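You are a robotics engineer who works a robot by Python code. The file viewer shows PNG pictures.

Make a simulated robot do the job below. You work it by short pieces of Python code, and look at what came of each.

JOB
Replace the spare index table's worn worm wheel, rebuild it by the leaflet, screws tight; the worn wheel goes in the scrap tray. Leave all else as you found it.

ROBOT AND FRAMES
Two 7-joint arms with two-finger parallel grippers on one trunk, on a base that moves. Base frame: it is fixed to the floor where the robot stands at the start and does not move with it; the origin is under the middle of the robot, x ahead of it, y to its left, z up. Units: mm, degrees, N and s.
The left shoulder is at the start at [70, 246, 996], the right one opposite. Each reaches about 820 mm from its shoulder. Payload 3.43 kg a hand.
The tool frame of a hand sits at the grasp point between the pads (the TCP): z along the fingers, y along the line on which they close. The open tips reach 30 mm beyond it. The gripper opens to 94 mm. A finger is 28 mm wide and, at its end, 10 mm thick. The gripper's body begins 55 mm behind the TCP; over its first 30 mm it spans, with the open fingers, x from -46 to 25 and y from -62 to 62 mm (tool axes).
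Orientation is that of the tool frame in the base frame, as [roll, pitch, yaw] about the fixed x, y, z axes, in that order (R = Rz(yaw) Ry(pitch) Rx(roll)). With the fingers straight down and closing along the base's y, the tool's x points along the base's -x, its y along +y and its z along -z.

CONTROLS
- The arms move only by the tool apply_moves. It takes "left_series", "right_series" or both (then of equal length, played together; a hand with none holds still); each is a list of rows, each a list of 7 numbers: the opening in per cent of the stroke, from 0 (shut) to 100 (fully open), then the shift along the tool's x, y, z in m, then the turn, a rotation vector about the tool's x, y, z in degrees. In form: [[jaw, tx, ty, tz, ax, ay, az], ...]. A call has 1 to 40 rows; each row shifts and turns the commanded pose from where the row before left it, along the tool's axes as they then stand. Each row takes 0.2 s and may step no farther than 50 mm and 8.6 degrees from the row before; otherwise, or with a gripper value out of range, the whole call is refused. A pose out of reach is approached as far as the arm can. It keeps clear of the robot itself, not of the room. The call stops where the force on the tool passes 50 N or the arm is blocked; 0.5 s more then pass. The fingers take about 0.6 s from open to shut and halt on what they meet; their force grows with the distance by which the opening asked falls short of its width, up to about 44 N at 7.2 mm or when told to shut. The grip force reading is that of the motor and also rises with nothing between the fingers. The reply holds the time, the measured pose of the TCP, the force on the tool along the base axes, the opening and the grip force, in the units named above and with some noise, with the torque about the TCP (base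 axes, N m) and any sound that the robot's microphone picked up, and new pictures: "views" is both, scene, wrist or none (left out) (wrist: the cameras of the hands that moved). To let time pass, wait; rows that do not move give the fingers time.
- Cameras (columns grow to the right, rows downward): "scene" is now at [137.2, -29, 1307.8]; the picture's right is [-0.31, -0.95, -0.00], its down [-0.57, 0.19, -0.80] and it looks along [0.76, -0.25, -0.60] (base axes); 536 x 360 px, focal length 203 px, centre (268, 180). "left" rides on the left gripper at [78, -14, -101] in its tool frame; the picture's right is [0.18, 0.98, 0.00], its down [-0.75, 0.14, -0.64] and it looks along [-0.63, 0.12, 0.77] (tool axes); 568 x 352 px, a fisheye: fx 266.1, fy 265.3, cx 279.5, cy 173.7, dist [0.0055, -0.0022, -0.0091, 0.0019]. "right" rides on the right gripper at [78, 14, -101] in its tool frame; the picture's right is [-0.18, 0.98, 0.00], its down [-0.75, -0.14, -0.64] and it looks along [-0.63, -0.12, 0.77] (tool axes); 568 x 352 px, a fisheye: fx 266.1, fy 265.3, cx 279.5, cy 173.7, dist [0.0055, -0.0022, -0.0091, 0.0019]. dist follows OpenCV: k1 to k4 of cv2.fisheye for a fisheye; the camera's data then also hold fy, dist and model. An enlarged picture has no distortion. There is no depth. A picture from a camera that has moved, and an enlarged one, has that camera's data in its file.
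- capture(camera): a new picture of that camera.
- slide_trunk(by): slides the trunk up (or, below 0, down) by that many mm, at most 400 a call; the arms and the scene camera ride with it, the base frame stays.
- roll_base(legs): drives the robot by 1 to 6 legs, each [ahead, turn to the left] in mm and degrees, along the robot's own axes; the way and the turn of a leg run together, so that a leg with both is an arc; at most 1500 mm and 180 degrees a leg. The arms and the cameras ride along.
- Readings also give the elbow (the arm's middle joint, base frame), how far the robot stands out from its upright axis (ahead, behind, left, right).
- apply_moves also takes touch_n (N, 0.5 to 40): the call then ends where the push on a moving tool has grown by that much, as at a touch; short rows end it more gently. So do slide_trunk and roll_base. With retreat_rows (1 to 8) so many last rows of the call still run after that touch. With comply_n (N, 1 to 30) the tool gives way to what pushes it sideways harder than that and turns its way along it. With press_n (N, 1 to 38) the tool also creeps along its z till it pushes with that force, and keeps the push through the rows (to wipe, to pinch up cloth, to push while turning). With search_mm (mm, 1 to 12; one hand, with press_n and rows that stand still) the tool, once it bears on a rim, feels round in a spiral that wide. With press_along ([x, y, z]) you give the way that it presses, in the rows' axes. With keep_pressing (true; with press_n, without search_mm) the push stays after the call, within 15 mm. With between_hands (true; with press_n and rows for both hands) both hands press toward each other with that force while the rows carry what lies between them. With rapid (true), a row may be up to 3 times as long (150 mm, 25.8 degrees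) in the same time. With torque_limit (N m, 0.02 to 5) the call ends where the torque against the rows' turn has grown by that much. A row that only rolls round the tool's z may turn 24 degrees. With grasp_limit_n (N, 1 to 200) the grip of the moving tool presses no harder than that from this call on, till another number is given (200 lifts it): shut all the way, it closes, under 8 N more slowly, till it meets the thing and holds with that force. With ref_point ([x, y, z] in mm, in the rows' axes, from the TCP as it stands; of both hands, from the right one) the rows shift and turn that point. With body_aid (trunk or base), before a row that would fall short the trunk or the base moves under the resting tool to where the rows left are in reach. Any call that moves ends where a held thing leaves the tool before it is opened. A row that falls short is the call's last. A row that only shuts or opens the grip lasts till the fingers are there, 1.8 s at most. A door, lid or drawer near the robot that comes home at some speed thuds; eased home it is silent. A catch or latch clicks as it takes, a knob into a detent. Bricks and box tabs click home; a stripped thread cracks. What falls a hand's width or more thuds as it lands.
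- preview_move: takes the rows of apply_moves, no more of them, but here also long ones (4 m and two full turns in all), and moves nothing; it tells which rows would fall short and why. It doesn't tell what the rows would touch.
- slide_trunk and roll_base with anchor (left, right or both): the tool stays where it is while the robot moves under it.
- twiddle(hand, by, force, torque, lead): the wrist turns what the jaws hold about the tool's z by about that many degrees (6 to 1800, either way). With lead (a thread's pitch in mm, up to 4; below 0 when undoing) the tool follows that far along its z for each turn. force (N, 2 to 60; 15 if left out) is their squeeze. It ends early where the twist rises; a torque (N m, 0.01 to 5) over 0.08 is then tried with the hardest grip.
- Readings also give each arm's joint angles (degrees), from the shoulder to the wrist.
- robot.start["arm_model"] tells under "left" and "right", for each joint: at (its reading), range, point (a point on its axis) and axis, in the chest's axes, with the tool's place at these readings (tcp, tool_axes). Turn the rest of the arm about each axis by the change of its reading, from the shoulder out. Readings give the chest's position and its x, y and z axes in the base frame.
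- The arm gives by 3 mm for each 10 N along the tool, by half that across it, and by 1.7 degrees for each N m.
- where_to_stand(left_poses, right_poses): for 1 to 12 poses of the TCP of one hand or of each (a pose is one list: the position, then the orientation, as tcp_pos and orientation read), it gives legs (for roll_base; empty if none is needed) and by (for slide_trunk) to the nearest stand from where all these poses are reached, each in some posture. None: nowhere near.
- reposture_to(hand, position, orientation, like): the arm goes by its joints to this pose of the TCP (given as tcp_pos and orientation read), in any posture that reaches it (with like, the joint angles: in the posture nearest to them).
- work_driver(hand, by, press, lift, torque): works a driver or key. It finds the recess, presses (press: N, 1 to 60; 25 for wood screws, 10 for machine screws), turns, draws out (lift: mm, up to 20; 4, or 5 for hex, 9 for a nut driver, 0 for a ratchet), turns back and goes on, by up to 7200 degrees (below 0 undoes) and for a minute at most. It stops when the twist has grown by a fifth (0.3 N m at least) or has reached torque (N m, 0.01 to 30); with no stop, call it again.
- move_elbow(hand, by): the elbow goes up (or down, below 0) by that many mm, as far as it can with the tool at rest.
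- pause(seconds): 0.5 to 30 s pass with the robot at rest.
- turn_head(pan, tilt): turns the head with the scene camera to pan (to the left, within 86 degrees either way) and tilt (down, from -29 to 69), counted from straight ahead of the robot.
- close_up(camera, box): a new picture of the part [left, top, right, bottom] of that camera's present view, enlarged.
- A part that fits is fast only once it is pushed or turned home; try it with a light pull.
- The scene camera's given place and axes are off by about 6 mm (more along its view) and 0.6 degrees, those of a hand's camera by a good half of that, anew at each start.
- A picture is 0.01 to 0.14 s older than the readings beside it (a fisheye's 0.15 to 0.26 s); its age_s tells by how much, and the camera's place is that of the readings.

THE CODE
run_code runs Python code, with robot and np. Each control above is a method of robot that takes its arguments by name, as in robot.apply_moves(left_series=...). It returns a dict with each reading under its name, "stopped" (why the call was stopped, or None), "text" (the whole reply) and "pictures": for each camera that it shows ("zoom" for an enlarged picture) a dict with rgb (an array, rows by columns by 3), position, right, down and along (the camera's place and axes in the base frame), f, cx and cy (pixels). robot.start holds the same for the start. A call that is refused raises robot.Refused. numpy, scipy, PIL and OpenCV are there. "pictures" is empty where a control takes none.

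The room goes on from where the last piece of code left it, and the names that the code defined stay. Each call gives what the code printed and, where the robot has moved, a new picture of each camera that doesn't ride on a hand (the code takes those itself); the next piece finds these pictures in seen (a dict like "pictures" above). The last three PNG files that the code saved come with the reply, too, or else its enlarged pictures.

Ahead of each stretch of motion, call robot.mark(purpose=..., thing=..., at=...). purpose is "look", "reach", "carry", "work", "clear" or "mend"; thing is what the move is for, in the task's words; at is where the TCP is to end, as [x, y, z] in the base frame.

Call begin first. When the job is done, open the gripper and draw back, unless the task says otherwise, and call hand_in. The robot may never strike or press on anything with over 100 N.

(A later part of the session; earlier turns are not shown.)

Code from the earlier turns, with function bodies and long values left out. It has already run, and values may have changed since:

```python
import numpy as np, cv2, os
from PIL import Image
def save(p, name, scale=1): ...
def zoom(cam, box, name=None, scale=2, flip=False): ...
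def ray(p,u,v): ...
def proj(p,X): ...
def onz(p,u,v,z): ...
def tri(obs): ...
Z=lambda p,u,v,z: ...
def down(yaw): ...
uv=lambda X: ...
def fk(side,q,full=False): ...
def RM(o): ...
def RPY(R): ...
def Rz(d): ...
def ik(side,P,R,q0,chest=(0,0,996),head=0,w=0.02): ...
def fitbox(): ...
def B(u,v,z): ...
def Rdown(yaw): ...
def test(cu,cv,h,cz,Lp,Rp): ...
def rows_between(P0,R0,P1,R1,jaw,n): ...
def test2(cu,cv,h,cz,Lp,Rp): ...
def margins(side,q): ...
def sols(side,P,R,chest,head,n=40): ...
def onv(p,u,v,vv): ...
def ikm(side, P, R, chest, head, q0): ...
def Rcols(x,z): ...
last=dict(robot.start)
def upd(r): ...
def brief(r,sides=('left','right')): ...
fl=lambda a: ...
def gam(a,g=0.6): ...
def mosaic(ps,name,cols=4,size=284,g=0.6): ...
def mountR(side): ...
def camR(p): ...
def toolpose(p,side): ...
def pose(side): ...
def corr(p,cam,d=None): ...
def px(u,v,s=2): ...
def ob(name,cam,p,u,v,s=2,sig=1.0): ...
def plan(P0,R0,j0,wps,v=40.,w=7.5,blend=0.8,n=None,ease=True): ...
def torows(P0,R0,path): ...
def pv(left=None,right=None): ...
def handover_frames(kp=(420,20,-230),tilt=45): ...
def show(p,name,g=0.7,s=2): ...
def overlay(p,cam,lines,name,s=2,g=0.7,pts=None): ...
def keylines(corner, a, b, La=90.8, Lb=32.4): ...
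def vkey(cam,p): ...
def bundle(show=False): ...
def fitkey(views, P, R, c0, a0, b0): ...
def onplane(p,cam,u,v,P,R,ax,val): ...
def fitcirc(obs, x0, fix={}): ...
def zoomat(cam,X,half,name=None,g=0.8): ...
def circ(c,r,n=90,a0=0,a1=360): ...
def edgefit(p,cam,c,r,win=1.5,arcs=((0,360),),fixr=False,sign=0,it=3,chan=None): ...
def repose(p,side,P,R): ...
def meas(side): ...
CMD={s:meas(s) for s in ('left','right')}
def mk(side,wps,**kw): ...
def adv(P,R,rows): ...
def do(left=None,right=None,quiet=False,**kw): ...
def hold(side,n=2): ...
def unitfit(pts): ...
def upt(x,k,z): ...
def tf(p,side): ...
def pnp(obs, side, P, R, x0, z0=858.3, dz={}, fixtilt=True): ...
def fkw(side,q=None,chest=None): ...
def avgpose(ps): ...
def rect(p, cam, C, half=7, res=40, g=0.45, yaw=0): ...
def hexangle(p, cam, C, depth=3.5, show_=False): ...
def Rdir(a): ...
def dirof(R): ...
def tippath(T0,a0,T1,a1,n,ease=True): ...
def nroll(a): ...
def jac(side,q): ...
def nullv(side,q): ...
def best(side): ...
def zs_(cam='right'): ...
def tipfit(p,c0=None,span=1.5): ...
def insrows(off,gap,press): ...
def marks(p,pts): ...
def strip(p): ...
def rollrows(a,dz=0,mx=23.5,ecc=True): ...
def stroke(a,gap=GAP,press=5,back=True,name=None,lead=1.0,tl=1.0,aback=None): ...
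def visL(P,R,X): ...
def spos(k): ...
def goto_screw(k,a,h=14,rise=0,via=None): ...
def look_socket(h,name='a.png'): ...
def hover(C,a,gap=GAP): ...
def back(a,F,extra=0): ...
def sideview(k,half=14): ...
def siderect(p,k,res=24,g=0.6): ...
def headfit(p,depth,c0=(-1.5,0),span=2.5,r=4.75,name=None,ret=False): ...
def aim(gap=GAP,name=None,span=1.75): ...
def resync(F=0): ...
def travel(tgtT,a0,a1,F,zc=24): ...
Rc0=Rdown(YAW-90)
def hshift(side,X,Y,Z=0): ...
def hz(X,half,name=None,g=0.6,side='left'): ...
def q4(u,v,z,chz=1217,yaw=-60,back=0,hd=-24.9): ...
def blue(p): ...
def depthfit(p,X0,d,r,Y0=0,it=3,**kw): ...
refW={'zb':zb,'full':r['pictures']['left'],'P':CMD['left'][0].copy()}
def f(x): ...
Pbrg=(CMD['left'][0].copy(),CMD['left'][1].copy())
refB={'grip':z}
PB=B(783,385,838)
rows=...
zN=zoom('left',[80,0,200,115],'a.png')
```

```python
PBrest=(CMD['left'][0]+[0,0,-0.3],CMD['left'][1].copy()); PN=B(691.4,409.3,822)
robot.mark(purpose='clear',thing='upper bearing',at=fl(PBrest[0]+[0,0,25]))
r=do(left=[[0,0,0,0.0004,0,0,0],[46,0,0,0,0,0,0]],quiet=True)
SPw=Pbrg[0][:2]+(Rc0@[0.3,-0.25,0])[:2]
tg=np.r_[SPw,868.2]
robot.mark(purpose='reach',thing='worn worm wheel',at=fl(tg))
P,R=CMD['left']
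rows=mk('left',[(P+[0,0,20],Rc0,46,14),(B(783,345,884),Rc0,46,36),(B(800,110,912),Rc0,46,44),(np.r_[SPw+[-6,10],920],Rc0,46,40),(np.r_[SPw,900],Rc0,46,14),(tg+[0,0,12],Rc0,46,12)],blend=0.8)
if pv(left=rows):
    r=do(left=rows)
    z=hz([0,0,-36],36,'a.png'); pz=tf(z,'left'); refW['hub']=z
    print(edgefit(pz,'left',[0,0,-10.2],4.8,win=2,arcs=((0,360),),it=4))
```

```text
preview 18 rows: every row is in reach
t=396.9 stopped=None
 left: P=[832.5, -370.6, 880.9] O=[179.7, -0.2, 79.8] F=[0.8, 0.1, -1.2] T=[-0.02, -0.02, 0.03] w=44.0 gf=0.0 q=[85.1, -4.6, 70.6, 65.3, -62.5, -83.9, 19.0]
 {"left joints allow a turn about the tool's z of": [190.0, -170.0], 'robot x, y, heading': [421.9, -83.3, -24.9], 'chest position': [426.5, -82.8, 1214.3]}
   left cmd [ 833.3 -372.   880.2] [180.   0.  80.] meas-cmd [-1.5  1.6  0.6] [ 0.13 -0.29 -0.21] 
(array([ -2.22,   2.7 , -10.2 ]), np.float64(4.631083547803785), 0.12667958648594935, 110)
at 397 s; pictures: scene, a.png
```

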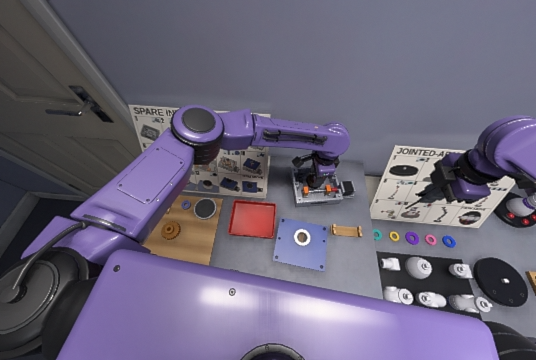

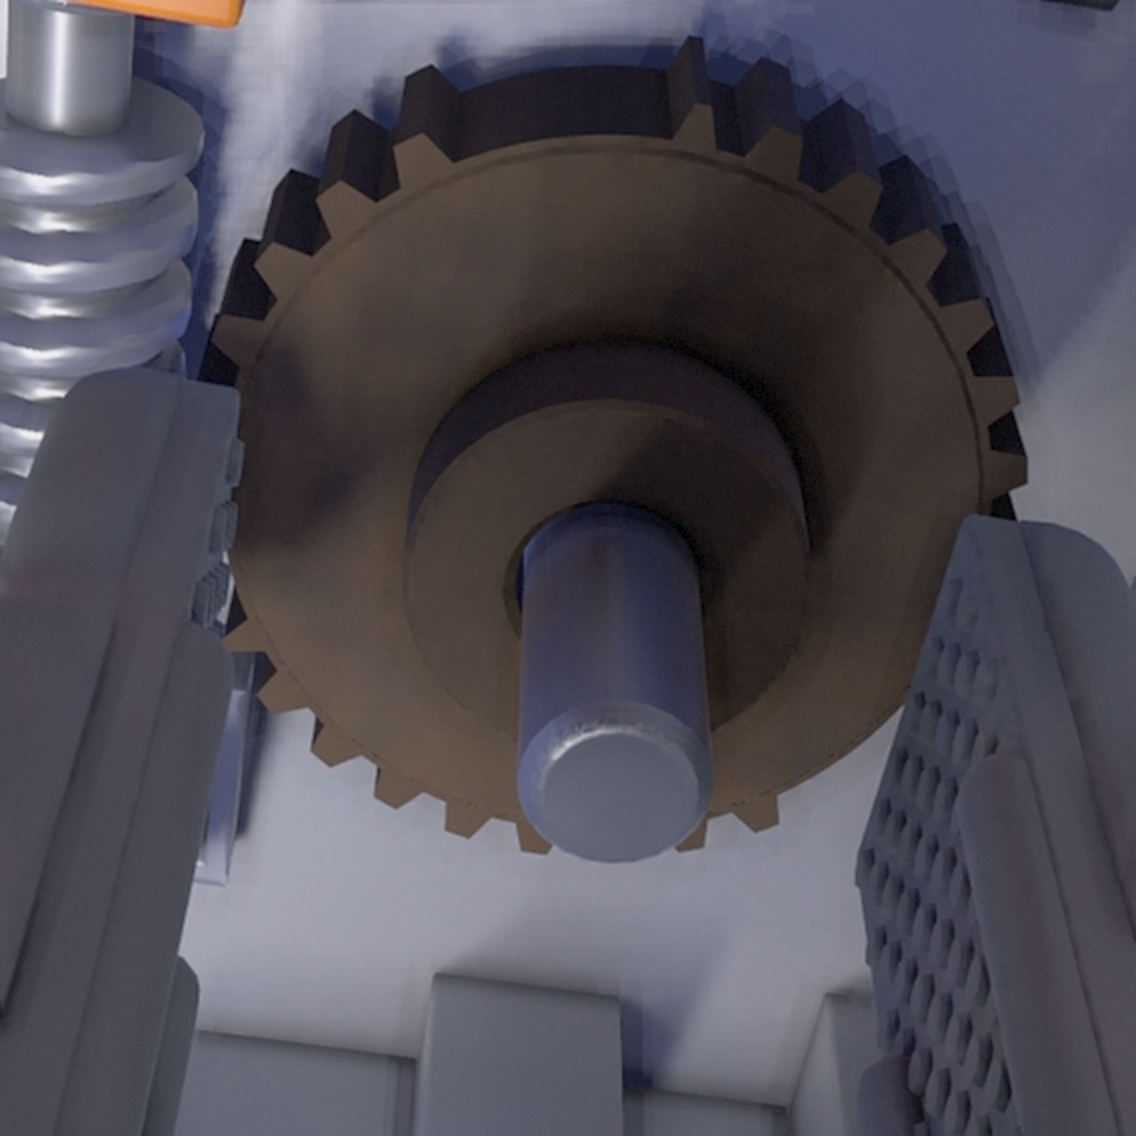

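```python
c,rr_,e,n=edgefit(pz,'left',[-2,2.3,-34.2],13.7,win=1.5,arcs=((100,260),),it=4); print(c,rr_,e)
tg=hshift('left',-1.6,2.2,-12.2)
r=do(left=mk('left',[(tg,Rc0,42,5)],ease=False)+[[0,0,0,0,0,0,0]]*2)
Pwh=(CMD['left'][0].copy(),CMD['left'][1].copy())
z=hz([0,0,-22],38,'a.png'); refW['grip']=z; pz=tf(z,'left')
print(edgefit(pz,'left',[0,0,2],4.8,win=2,arcs=((0,360),),it=4))
```

```text
[ -2.03   2.05 -34.2 ] 13.52176701727869 0.015544338759843512
t=398.5 stopped=None
 left: P=[834.8, -369.5, 869.5] O=[179.8, -0.3, 79.7] F=[0.3, 0.5, 0.6] T=[0.0, 0.01, 0.01] w=27.4 gf=43.9 q=[83.9, -5.1, 69.7, 63.8, -63.2, -82.7, 17.7]
 {"left joints allow a turn about the tool's z of": [190.0, -170.0], 'robot x, y, heading': [421.9, -83.3, -24.9], 'chest position': [426.5, -82.8, 1214.3]}{'left_mean force': [1.08, 0.26, 0.76], 'right_mean force': [-0.31, 0.22, 0.06]}
   left cmd [ 835.7 -370.8  868. ] [180.   0.  80.] meas-cmd [-0.7  1.   1.1] [ 0.19 -0.24 -0.26] 
(array([1.31, 0.16, 2.  ]), np.float64(4.984692203607781), 0.08784976672614064, 118)
at 399 s; pictures: scene, a.png
```

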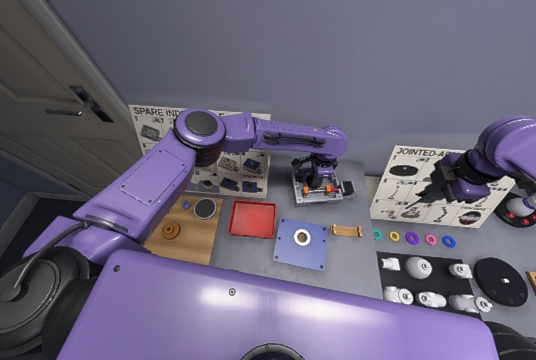

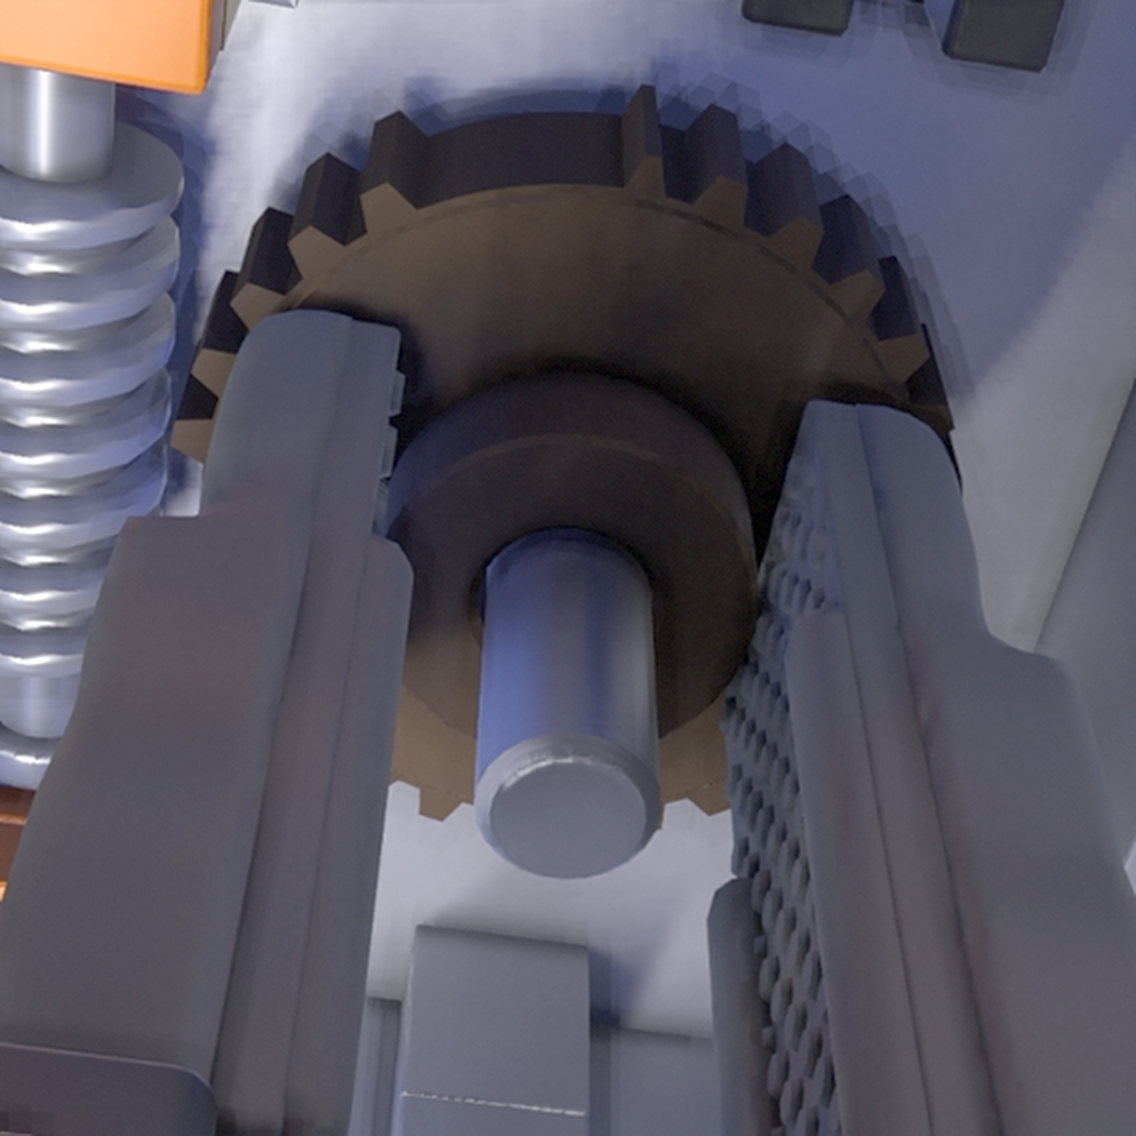

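```python
robot.mark(purpose='carry',thing='worn worm wheel',at=fl(Pwh[0]+[0,0,58]))
r=do(left=[[0,0,0,-0.003,0,0,0]]*3,touch_n=22)
z=hz([0,0,-22],38,'a.png'); pz=tf(z,'left')
print(edgefit(pz,'left',[1,0,-7],4.8,win=2,arcs=((0,360),),it=4))
```

```text
t=399.7 stopped=None
 left: P=[833.9, -370.4, 877.3] O=[179.8, -0.3, 79.7] F=[0.5, 0.7, -2.9] T=[0.02, -0.01, 0.01] w=27.4 gf=43.8 q=[83.8, -4.6, 71.4, 64.4, -63.6, -84.5, 18.6]
 {"left joints allow a turn about the tool's z of": [190.0, -170.0], 'robot x, y, heading': [421.9, -83.3, -24.9], 'chest position': [426.1, -82.1, 1216.5]}
   left cmd [ 835.7 -370.8  877. ] [180.   0.  80.] meas-cmd [-1.1  0.6  0.7] [ 0.27 -0.18 -0.31] 
(array([ 2.47,  0.01, -7.  ]), np.float64(5.167796954317947), 0.12158222317077838, 102)
at 400 s; pictures: scene, a.png
```

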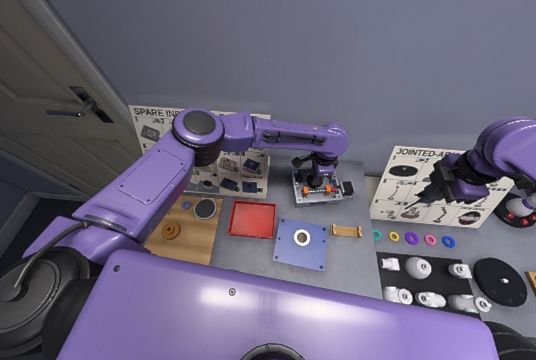

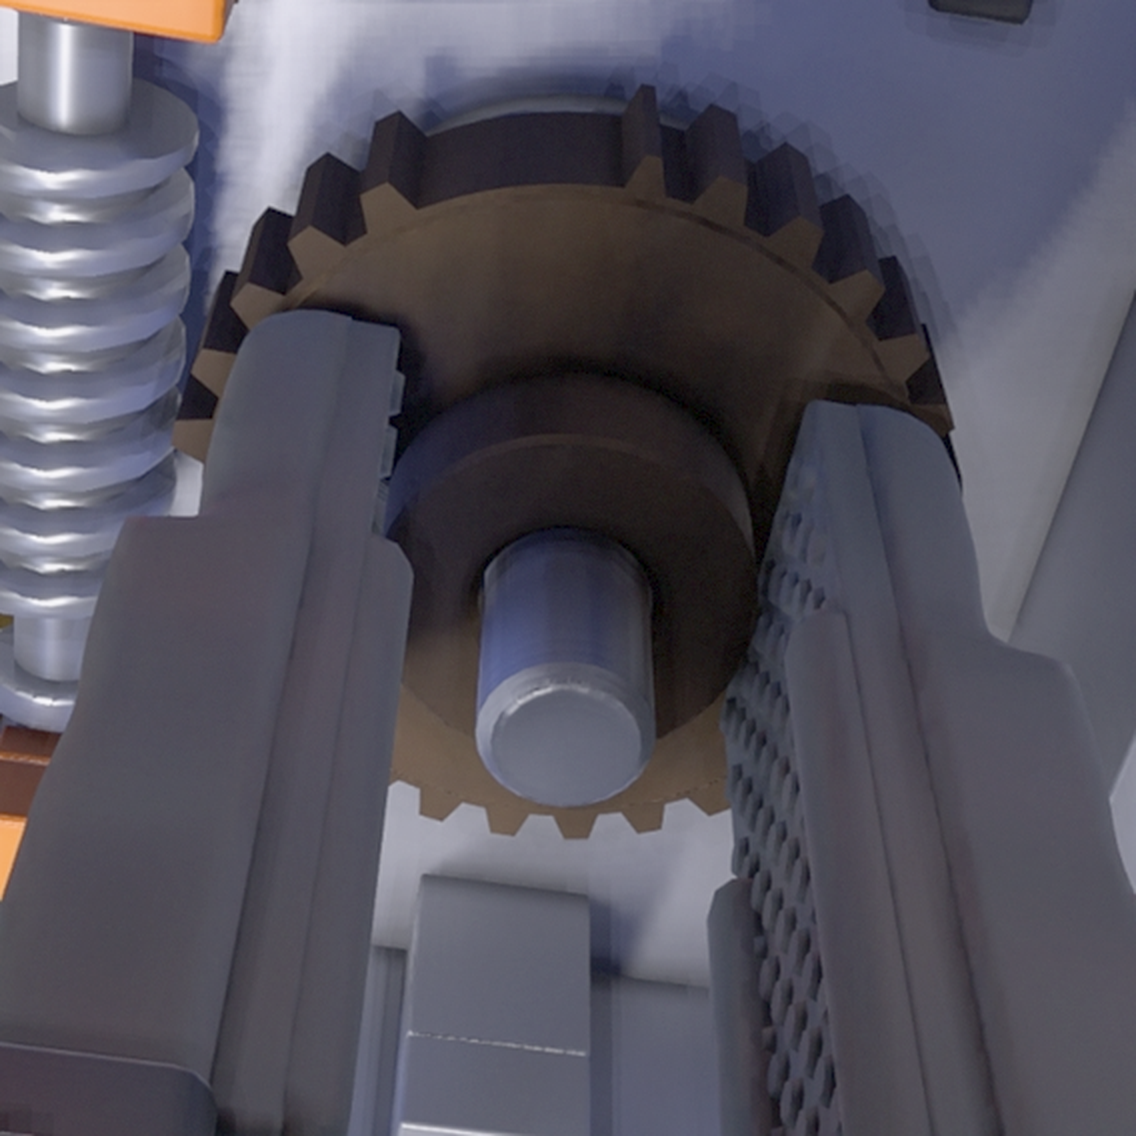

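```python
r=do(left=[[0,0,0,-0.005,0,0,0]]*10,touch_n=15)
refW['up']=hz([0,0,-45],55,'a.png'); refW['upfull']=robot.capture(camera='left')['pictures']['left']; refW['upP']=CMD['left'][0].copy()
if not r['stopped']:
    PT=B(756,142,849)
    robot.mark(purpose='carry',thing='worn worm wheel',at=fl(PT))
    P,R=CMD['left']
    rows=mk('left',[(P+[-8,10,6],Rc0,0,14),(B(790,90,918),Rc0,0,40),(PT+[0,0,42],Rc0,0,30),(PT+[0,0,9],Rc0,0,14)],blend=0.8)
    if pv(left=rows):
        r=do(left=rows)
        r=do(left=[[0,0,0,0.003,0,0,0]]*5,touch_n=3)
    zoom('scene',[215,150,375,270],'b.png')
```

```text
t=402.1 stopped=None
 left: P=[834.6, -370.5, 927.3] O=[179.9, -0.1, 79.7] F=[0.3, -0.4, -3.9] T=[-0.01, -0.02, -0.02] w=27.4 gf=44.2 q=[89.7, -2.5, 73.6, 69.2, -58.3, -89.0, 21.7]
 {"left joints allow a turn about the tool's z of": [200.0, -170.0], 'robot x, y, heading': [421.9, -83.3, -24.9], 'chest position': [426.3, -83.3, 1212.6]}
   left cmd [ 835.7 -370.8  927. ] [180.   0.  80.] meas-cmd [-1.4  0.8  0.7] [ 0.14 -0.17 -0.31] 
preview 12 rows: every row is in reach
t=404.9 stopped=None
 left: P=[759.6, -123.4, 857.4] O=[179.8, -0.2, 79.7] F=[-0.3, 0.0, -2.8] T=[0.0, -0.03, -0.02] w=27.4 gf=44.2 q=[90.1, 36.5, 57.0, 126.6, -89.9, -75.9, 40.9]
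 {"left joints allow a turn about the tool's z of": [210.0, -130.0], 'robot x, y, heading': [421.9, -83.3, -24.9], 'chest position': [426.4, -81.9, 1218.5]}
   left cmd [ 759.  -125.1  858. ] [180.   0.  80.] meas-cmd [ 0.3  1.5 -0.8] [ 0.18 -0.21 -0.31] 
t=406.2 stopped=stopped in row 4 (left hand): the force on the tool changed by as much as was asked; the commanded pose now lies on the row's line, as far along as the tool got
 left: P=[758.2, -123.5, 852.0] O=[179.8, -0.2, 79.7] F=[-0.2, 0.1, -2.9] T=[0.0, 0.03, 0.03] w=27.4 gf=44.2 q=[89.6, 36.1, 56.5, 126.0, -90.8, -75.2, 40.8]
 {"left joints allow a turn about the tool's z of": [210.0, -130.0], 'robot x, y, heading': [421.9, -83.3, -24.9], 'chest position': [426.3, -82.0, 1218.4], 'stopped in row 4 (left hand)': "the force on the tool changed by as much as was asked; the commanded pose now lies on the row's line, as far along as the tool got"}
   left cmd [ 758.5 -123.2  852.3] [179.8  -0.2  79.7] meas-cmd [0. 0. 0.] [0. 0. 0.] (reset)
at 406 s; pictures: scene, a.png, b.png
```

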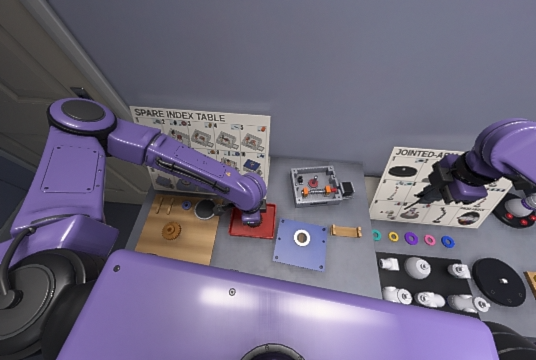

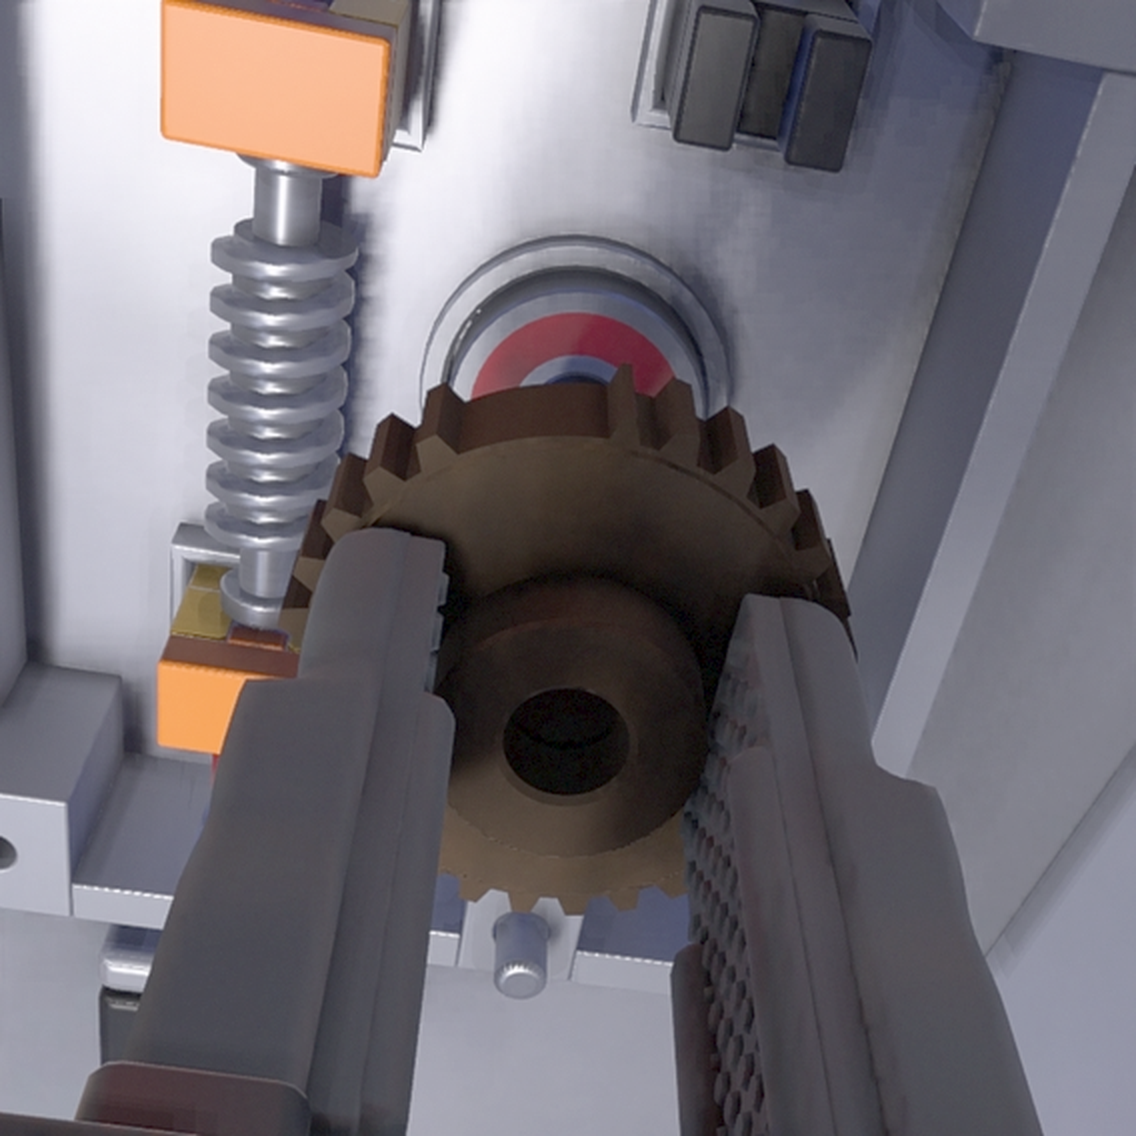

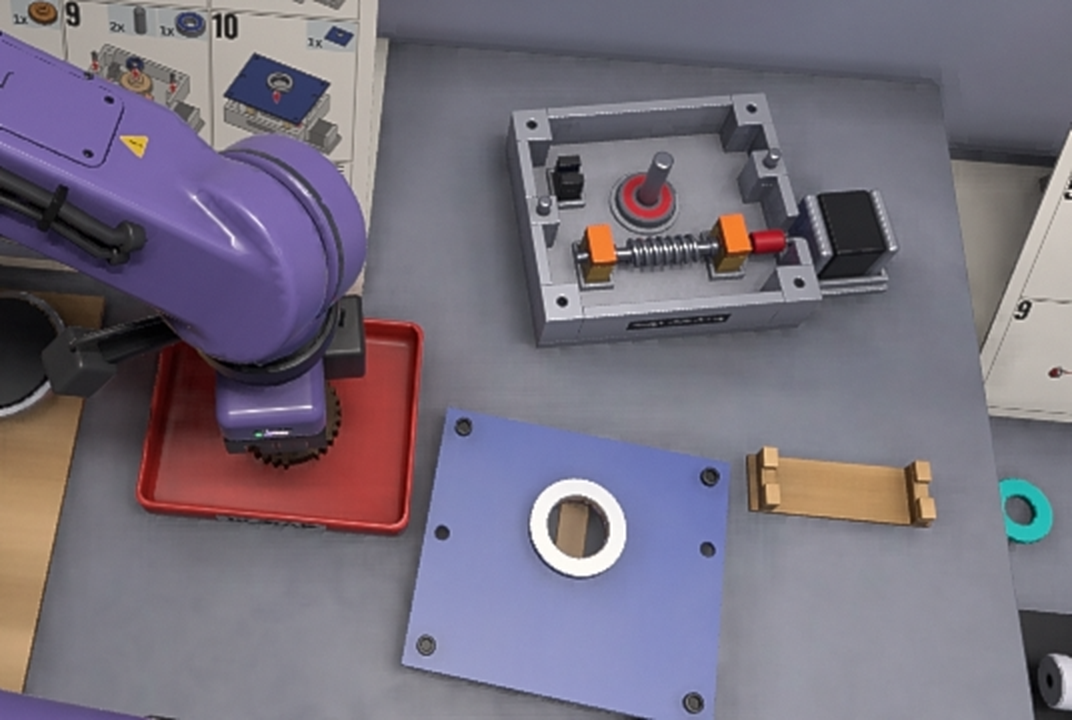

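```python
refS2=zoom('scene',[285,155,365,215])
robot.mark(purpose='clear',thing='worn worm wheel',at=fl(CMD['left'][0]+[0,0,38]))
r=do(left=[[0,0,0,0.001,0,0,0],[46,0,0,0,0,0,0]],quiet=True)
c0=np.array(last['chest position']); print(last['trunk travel left (down, up)'])
r=upd(robot.slide_trunk(by=38)); brief(r); dzc=np.array(r['chest position'])-c0; print(dzc,r['trunk travel left (down, up)'])
for s in ('left','right'): print(s,meas(s)[0]-CMD[s][0])
```

```text
[-800.0, 40.0]
t=408.0 stopped=None
 left: P=[758.3, -123.3, 889.5] O=[179.9, -0.2, 79.7] F=[-0.5, -0.5, 0.4] T=[0.0, 0.01, 0.0] w=43.3 gf=0.0 q=[89.4, 36.0, 56.6, 125.8, -90.8, -75.2, 40.8]
 right: P=[636.0, -553.8, 1078.7] O=[179.7, 0.0, -110.1] F=[0.3, -0.2, -0.7] T=[-0.03, -0.02, -0.03] w=4.3 gf=44.1 q=[119.8, 86.8, 62.0, 127.3, -52.0, -110.1, -19.1]
 {'robot x, y, heading': [421.9, -83.3, -24.9], 'chest position': [425.3, -81.1, 1256.7]}
[-0.7  0.9 38.2] [-838.0, 2.0]
left [-0.17 -0.32 38.43]
right [-2.27  1.91 39.37]
at 408 s; pictures: scene, 827_zoom.png
```

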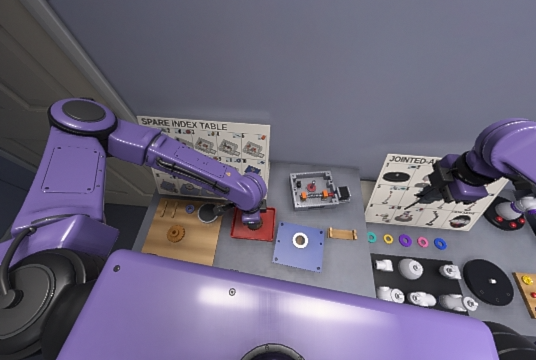

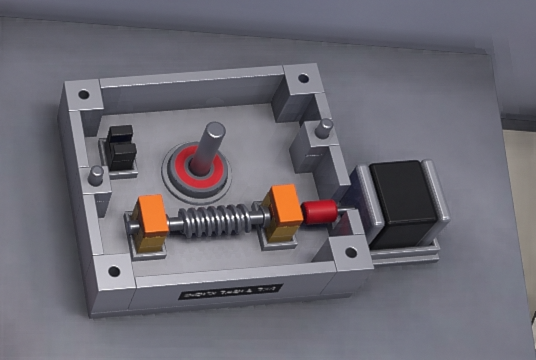

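```python
for s in ('left','right'): CMD[s]=(CMD[s][0]+[0,0,38],CMD[s][1])
tg=np.r_[PN[:2],869]
robot.mark(purpose='reach',thing='new worm wheel',at=fl(tg))
rows=mk('left',[(B(755,300,884),Rc0,46,40),(B(715,400,874),Rc0,46,30),(tg,Rc0,46,16)],blend=0.8)
if pv(left=rows):
    r=do(left=rows)
    z=hz([0,0,-42],40,'a.png'); pz=tf(z,'left')
    for d in (37,): print(edgefit(pz,'left',[0,0,-d],7,win=3,arcs=((0,360),),sign=1,it=5), edgefit(pz,'left',[0,0,-d],13.5,win=3,arcs=((110,250),),sign=-1,it=5))
```

```text
preview 11 rows: every row is in reach
t=410.5 stopped=None
 left: P=[787.4, 148.4, 868.3] O=[179.8, 0.3, 80.3] F=[-0.3, 0.1, -0.7] T=[-0.01, 0.01, 0.01] w=43.3 gf=0.2 q=[93.2, 108.9, 40.7, 138.1, -108.3, -72.5, -15.2]
 {"left joints allow a turn about the tool's z of": [160.0, -190.0], 'robot x, y, heading': [421.9, -83.3, -24.9], 'chest position': [425.2, -80.8, 1257.6]}
   left cmd [789.7 148.1 869. ] [-180.    0.   80.] meas-cmd [-3.   0.3 -1.4] [-0.34 -0.14  0.2 ] 
(array([ -1.61,  -1.23, -37.  ]), np.float64(7.092609863078861), 0.020230939341283616, 115) (array([ -1.45,  -1.17, -37.  ]), np.float64(13.673038043112335), 0.02740474256088188, 46)
at 411 s; pictures: scene, a.png
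```

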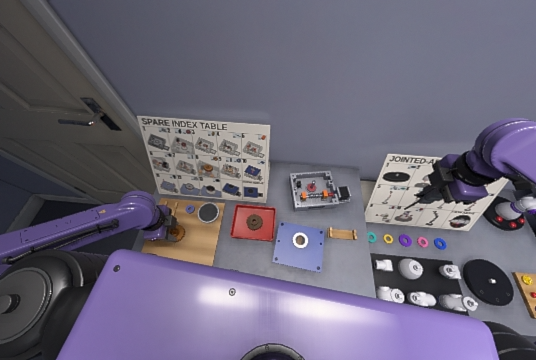

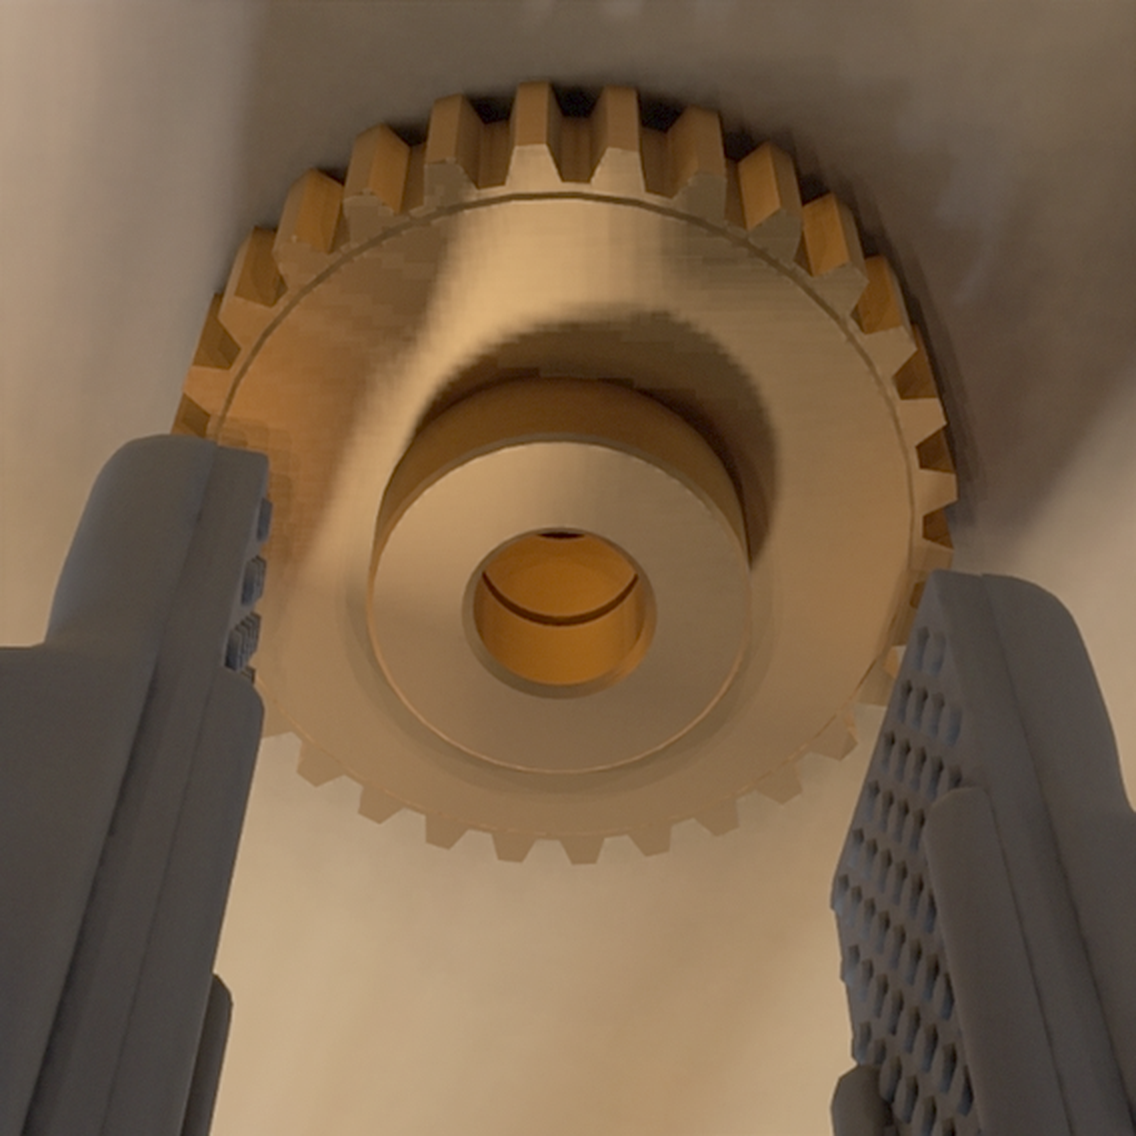

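```python
tg=hshift('left',-2.0,-1.3,-14)
r=do(left=mk('left',[(tg,Rc0,42,5)],ease=False)+[[0,0,0,0,0,0,0]]*2)
z=hz([0,0,-22],38,'a.png'); pz=tf(z,'left'); refN={'grip':z}
for d in (22,): print(edgefit(pz,'left',[0,0,-d],7,win=3,arcs=((0,360),),sign=1,it=5), edgefit(pz,'left',[0,0,-d],13.5,win=3,arcs=((130,230),(-40,40)),sign=-1,it=5))
pw=tf(refW['up'],'left'); print('worn',edgefit(pw,'left',[1,0,-22],7,win=2,arcs=((0,360),),sign=1,it=5))
```

```text
t=412.2 stopped=None
 left: P=[787.5, 150.3, 852.6] O=[180.0, 0.4, 80.4] F=[0.8, -0.4, 0.8] T=[0.04, 0.04, -0.02] w=26.9 gf=44.3 q=[93.3, 106.5, 38.3, 136.0, -110.4, -69.4, -14.7]
 {"left joints allow a turn about the tool's z of": [160.0, -200.0], 'robot x, y, heading': [421.9, -83.3, -24.9], 'chest position': [425.4, -81.1, 1257.6]}{'left_mean force': [1.6, -0.08, 1.3], 'right_mean force': [-0.34, 0.07, -0.47]}
   left cmd [788.8 150.3 855. ] [180.   0.  80.] meas-cmd [-2.  -0.5 -1.7] [-0.34  0.08  0.28] 
(array([  0.71,  -0.19, -22.  ]), np.float64(7.030988325427006), 0.01288515952986291, 99) (array([  0.84,  -0.22, -22.  ]), np.float64(13.525365067964195), 0.029228527212079136, 58)
worn (array([  1.02,  -0.34, -22.  ]), np.float64(6.182509307990708), 0.023654583598564205, 120)
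at 412 s; pictures: scene, a.png
```

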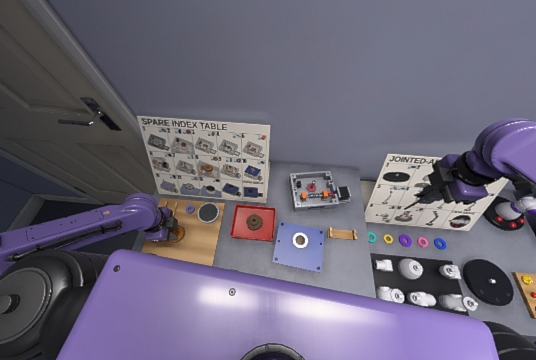

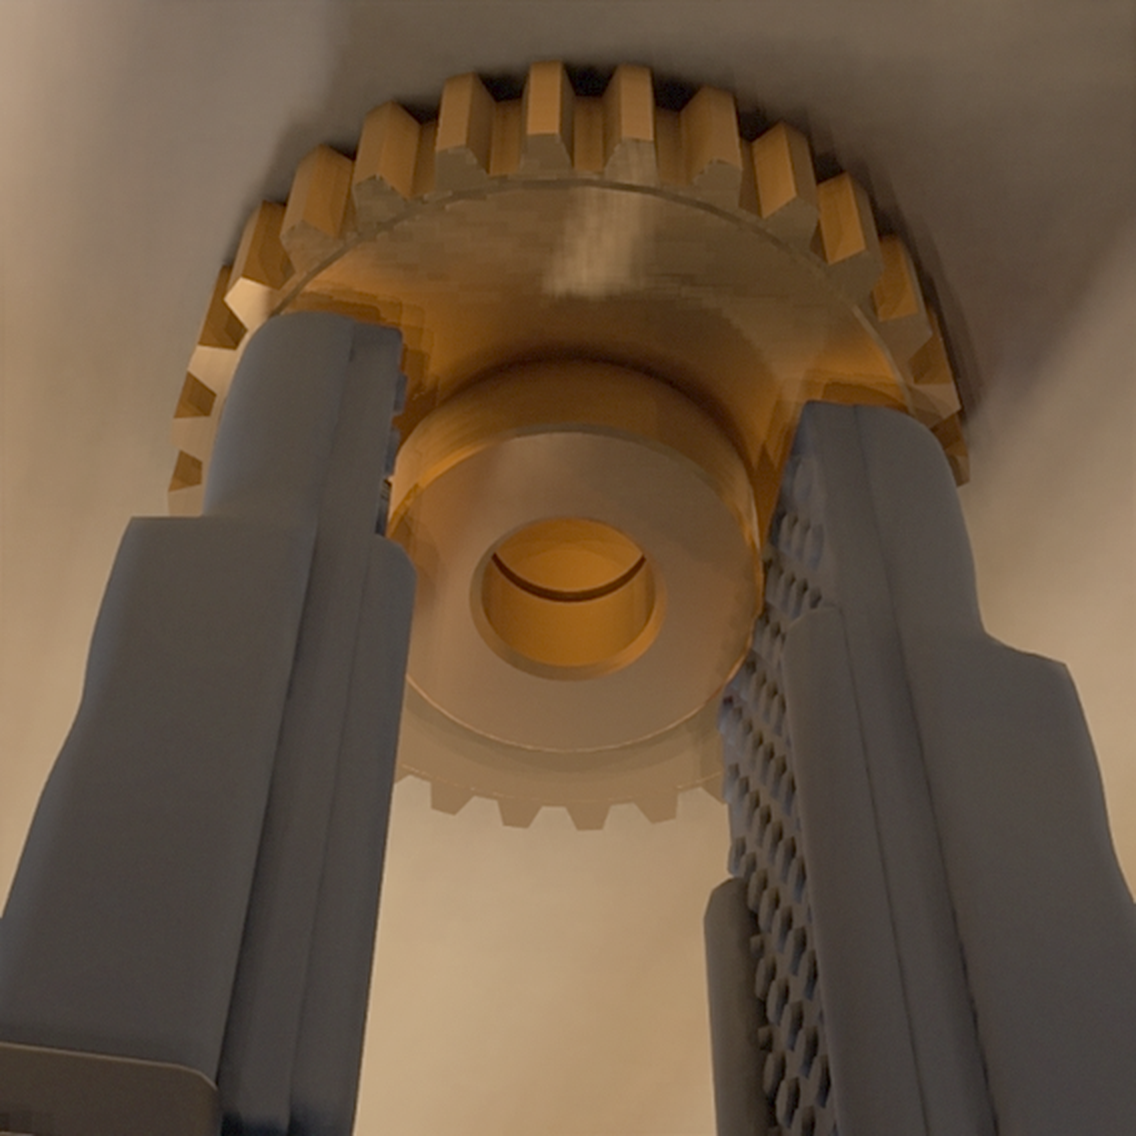

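```python
tg=refW['upP']+[0,0,0]
robot.mark(purpose='carry',thing='new worm wheel',at=fl(tg))
P,R=CMD['left']
rows=mk('left',[(P+[2,-1,14],Rc0,0,10),(B(735,385,890),Rc0,0,26),(B(770,290,902),Rc0,0,40),(B(805,110,928),Rc0,0,44),(tg+[-5,8,8],Rc0,0,38),(tg,Rc0,0,10)],blend=0.8)
if pv(left=rows):
    r=do(left=rows)
    z=hz([0,0,-45],55,'a.png'); pz=tf(z,'left')
    def red(p): a=p['rgb'].astype(float); return (a[...,0]-a[...,1])/(a.sum(2)+10)*255
    for nm,p in (('worn',pw),('new',pz)):
        print(nm,edgefit(p,'left',[1,0,-105],12.8,win=4,arcs=((135,225),),sign=-1,chan=red(p),it=5), edgefit(p,'left',[1,0,-105],12.8,win=4,arcs=((135,225),),sign=-1,chan=red(p),it=5,fixr=True))
```

```text
preview 19 rows: every row is in reach
t=416.6 stopped=None
 left: P=[836.9, -371.9, 928.6] O=[179.9, 0.4, 80.3] F=[0.1, 0.6, -3.4] T=[0.02, 0.0, -0.01] w=26.7 gf=43.5 q=[86.4, -4.4, 69.6, 65.5, -61.0, -82.8, 18.4]
 {"left joints allow a turn about the tool's z of": [190.0, -170.0], 'robot x, y, heading': [421.9, -83.3, -24.9], 'chest position': [424.9, -82.0, 1256.5]}
   left cmd [ 835.7 -370.8  927. ] [-180.    0.   80.] meas-cmd [ 0.6 -0.3  1.1] [-0.36 -0.02  0.23] 
worn (array([   2.37,    0.59, -105.  ]), np.float64(14.835730522293545), 0.011377582845337741, 30) (array([   0.23,    0.65, -105.  ]), 12.8, 0.10702665501233888, 30)
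new (array([  -0.26,   -1.12, -105.  ]), np.float64(14.763922554387799), 0.007008291811718692, 30) (array([  -2.3 ,   -1.03, -105.  ]), 12.8, 0.08647988565160691, 30)
at 417 s; pictures: scene, a.png
```

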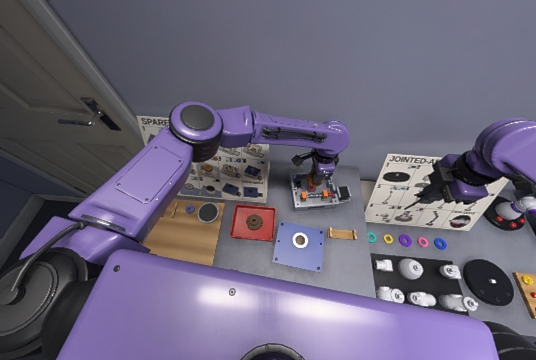

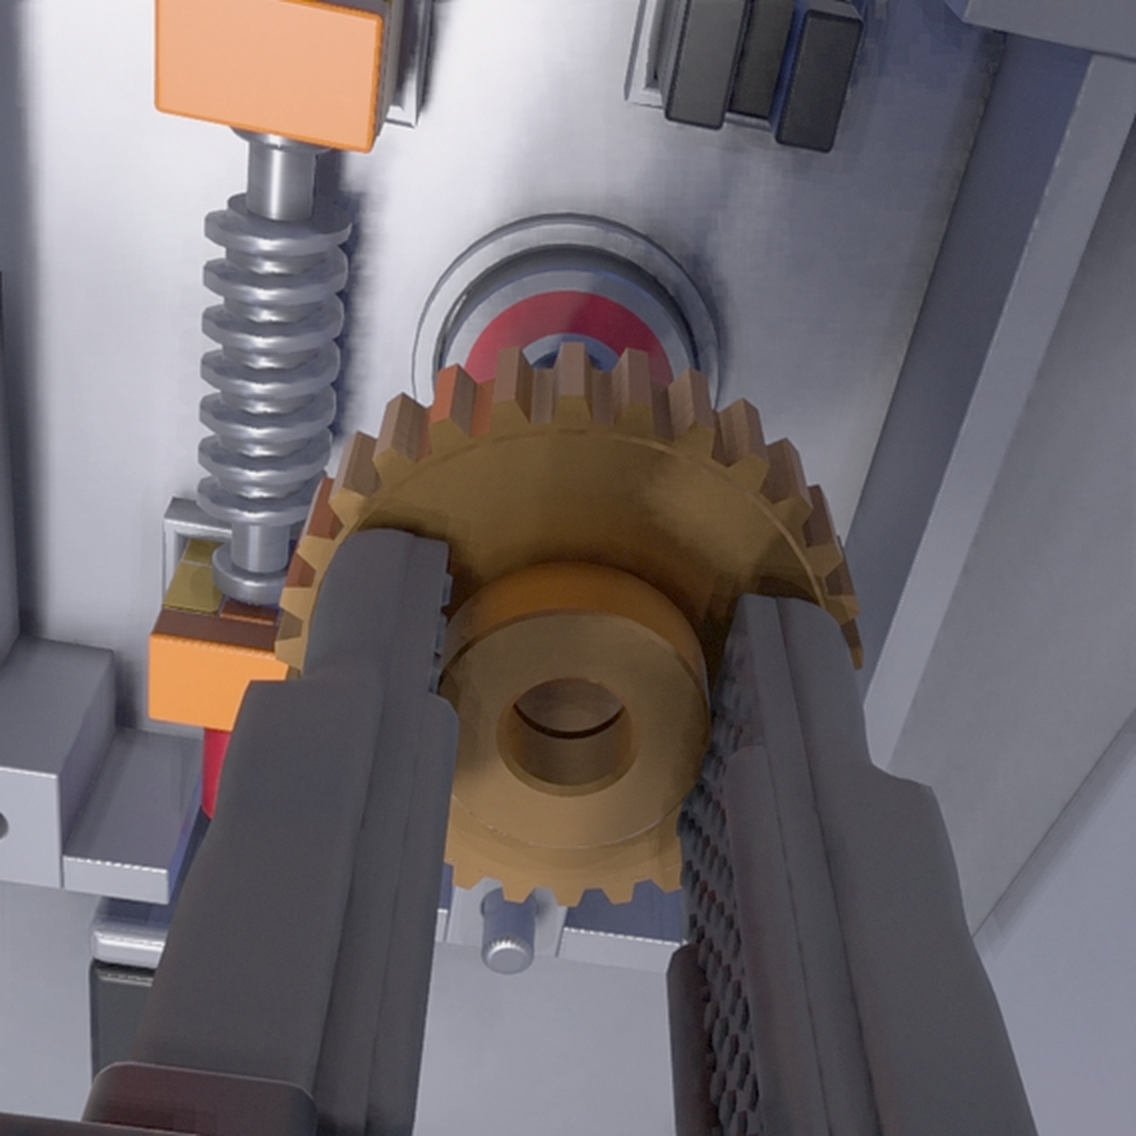

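```python
pF=robot.capture(camera='left')['pictures']['left']; show(pF,'a.png')
def holefit(p,X,Y,d,r=3.0,win=2.0): return edgefit(tf(p,'left'),'left',[X,Y,-d],r,win=win,sign=1,it=5)
ims=[]
HOL={'BL':(-69,42),'FL':(-69,-76),'BR':(69,42),'FR':(69,-76)}
for k,(X,Y) in HOL.items():
    zz=hz([X,Y-1,-81],14); ims.append(rect(tf(zz,'left'),'left',[X,Y-1,-81],half=12,res=12,g=0.9))
    try: print(k,holefit(zz,X-0.5,Y-1.5,81))
    except Exception as e: print(k,e)
Image.fromarray(np.hstack(ims)).save('b.png')
for k,(X,Y) in HOL.items():
    try: print('ref',k,holefit(refW['full'],X+1.5,Y,62))
    except Exception as e: print(k,e)
```

```text
BL (array([-68.14,  42.02, -81.  ]), np.float64(3.3862488499225516), 0.049635794421980295, 120)
FL (array([-68.49, -75.94, -81.  ]), np.float64(3.656768746649285), 0.0029185619518641293, 120)
BR (array([ 68.72,  39.91, -81.  ]), np.float64(2.0262453725441554), 0.12246678355995466, 89)
FR (array([ 68.91, -76.11, -81.  ]), np.float64(3.38706309350288), 0.025932741774023604, 120)
ref BL (array([-67.06,  41.95, -62.  ]), np.float64(3.2520820164436417), 0.027610322024090195, 120)
ref FL (array([-67.06, -76.07, -62.  ]), np.float64(3.252232408757084), 0.0287017832671288, 69)
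ref BR (array([ 70.77,  41.32, -62.  ]), np.float64(2.7317607666546233), 0.07795367430312039, 120)
ref FR (array([ 70.51, -76.54, -62.  ]), np.float64(2.73705360482415), 0.03219565696638238, 78)
at 417 s; pictures: a.png, b.png
```

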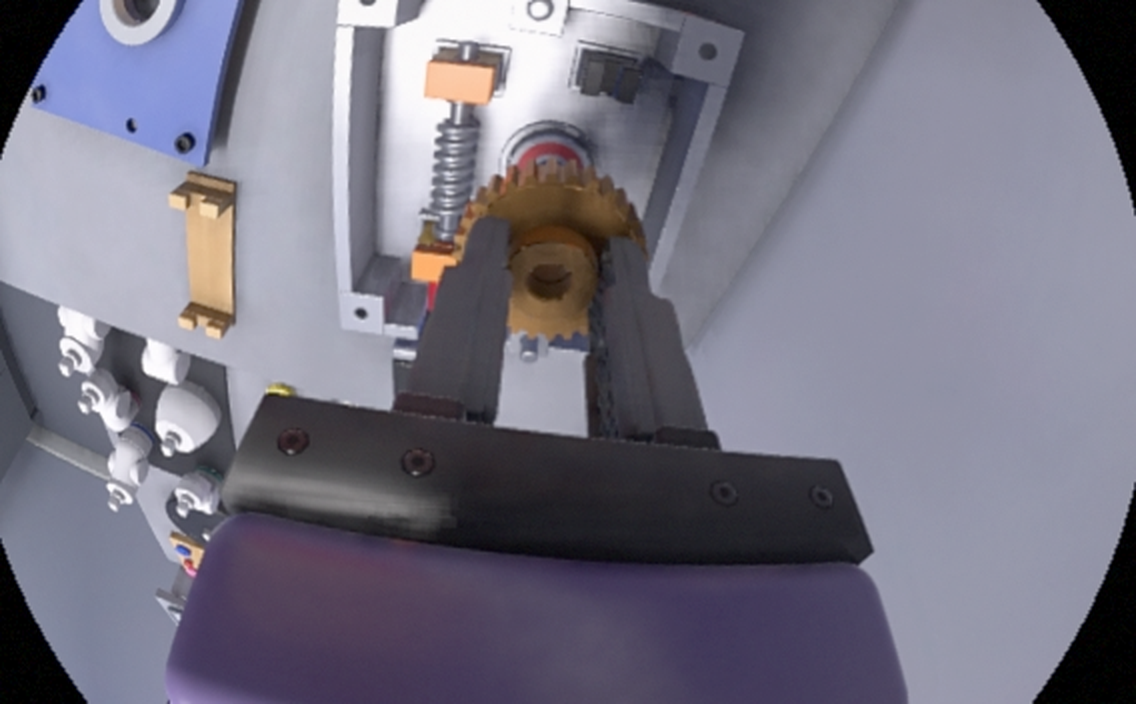

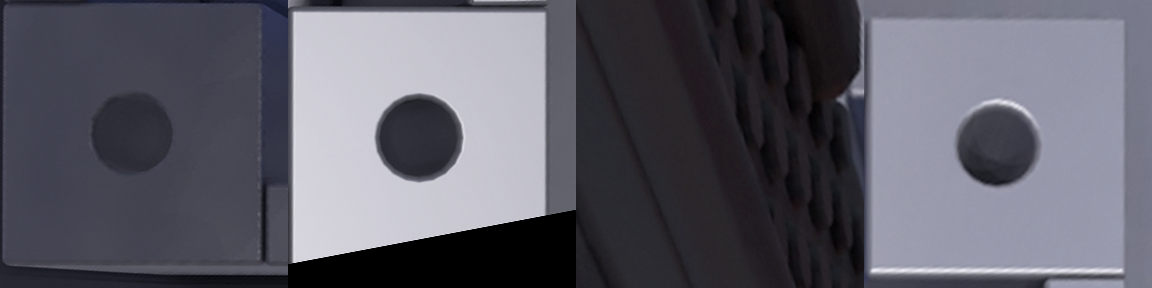

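```python
robot.mark(purpose='work',thing='new worm wheel',at=fl(hshift('left',-0.8,-0.9,-59)))
rows=[[0,0.0008,-0.0009,0.004,0,0,0],[0,0,0,0.004,0,0,0]]+[[0,0,0,0.003,0,0,0]]*3+[[0,0,0,0.005,0,0,0]]*7+[[0,0,0,0.003,0,0,0]]*3
r=do(left=rows,touch_n=7)
z=hz([0,0,-22],38,'a.png'); pz=tf(z,'left')
```

```text
t=419.9 stopped=None
 left: P=[836.3, -369.5, 866.5] O=[-180.0, 0.5, 80.2] F=[-1.3, -2.5, -0.8] T=[-0.13, 0.13, -0.03] w=26.7 gf=43.4 q=[78.8, -7.3, 67.2, 57.8, -66.4, -77.4, 13.8]
 {"left joints allow a turn about the tool's z of": [190.0, -170.0], 'robot x, y, heading': [421.9, -83.3, -24.9], 'chest position': [424.3, -81.8, 1258.9]}
   left cmd [ 835.  -369.9  866. ] [-180.    0.   80.] meas-cmd [ 0.7 -0.2  1.5] [-0.46  0.15  0.18]
at 420 s; pictures: scene, a.png
```

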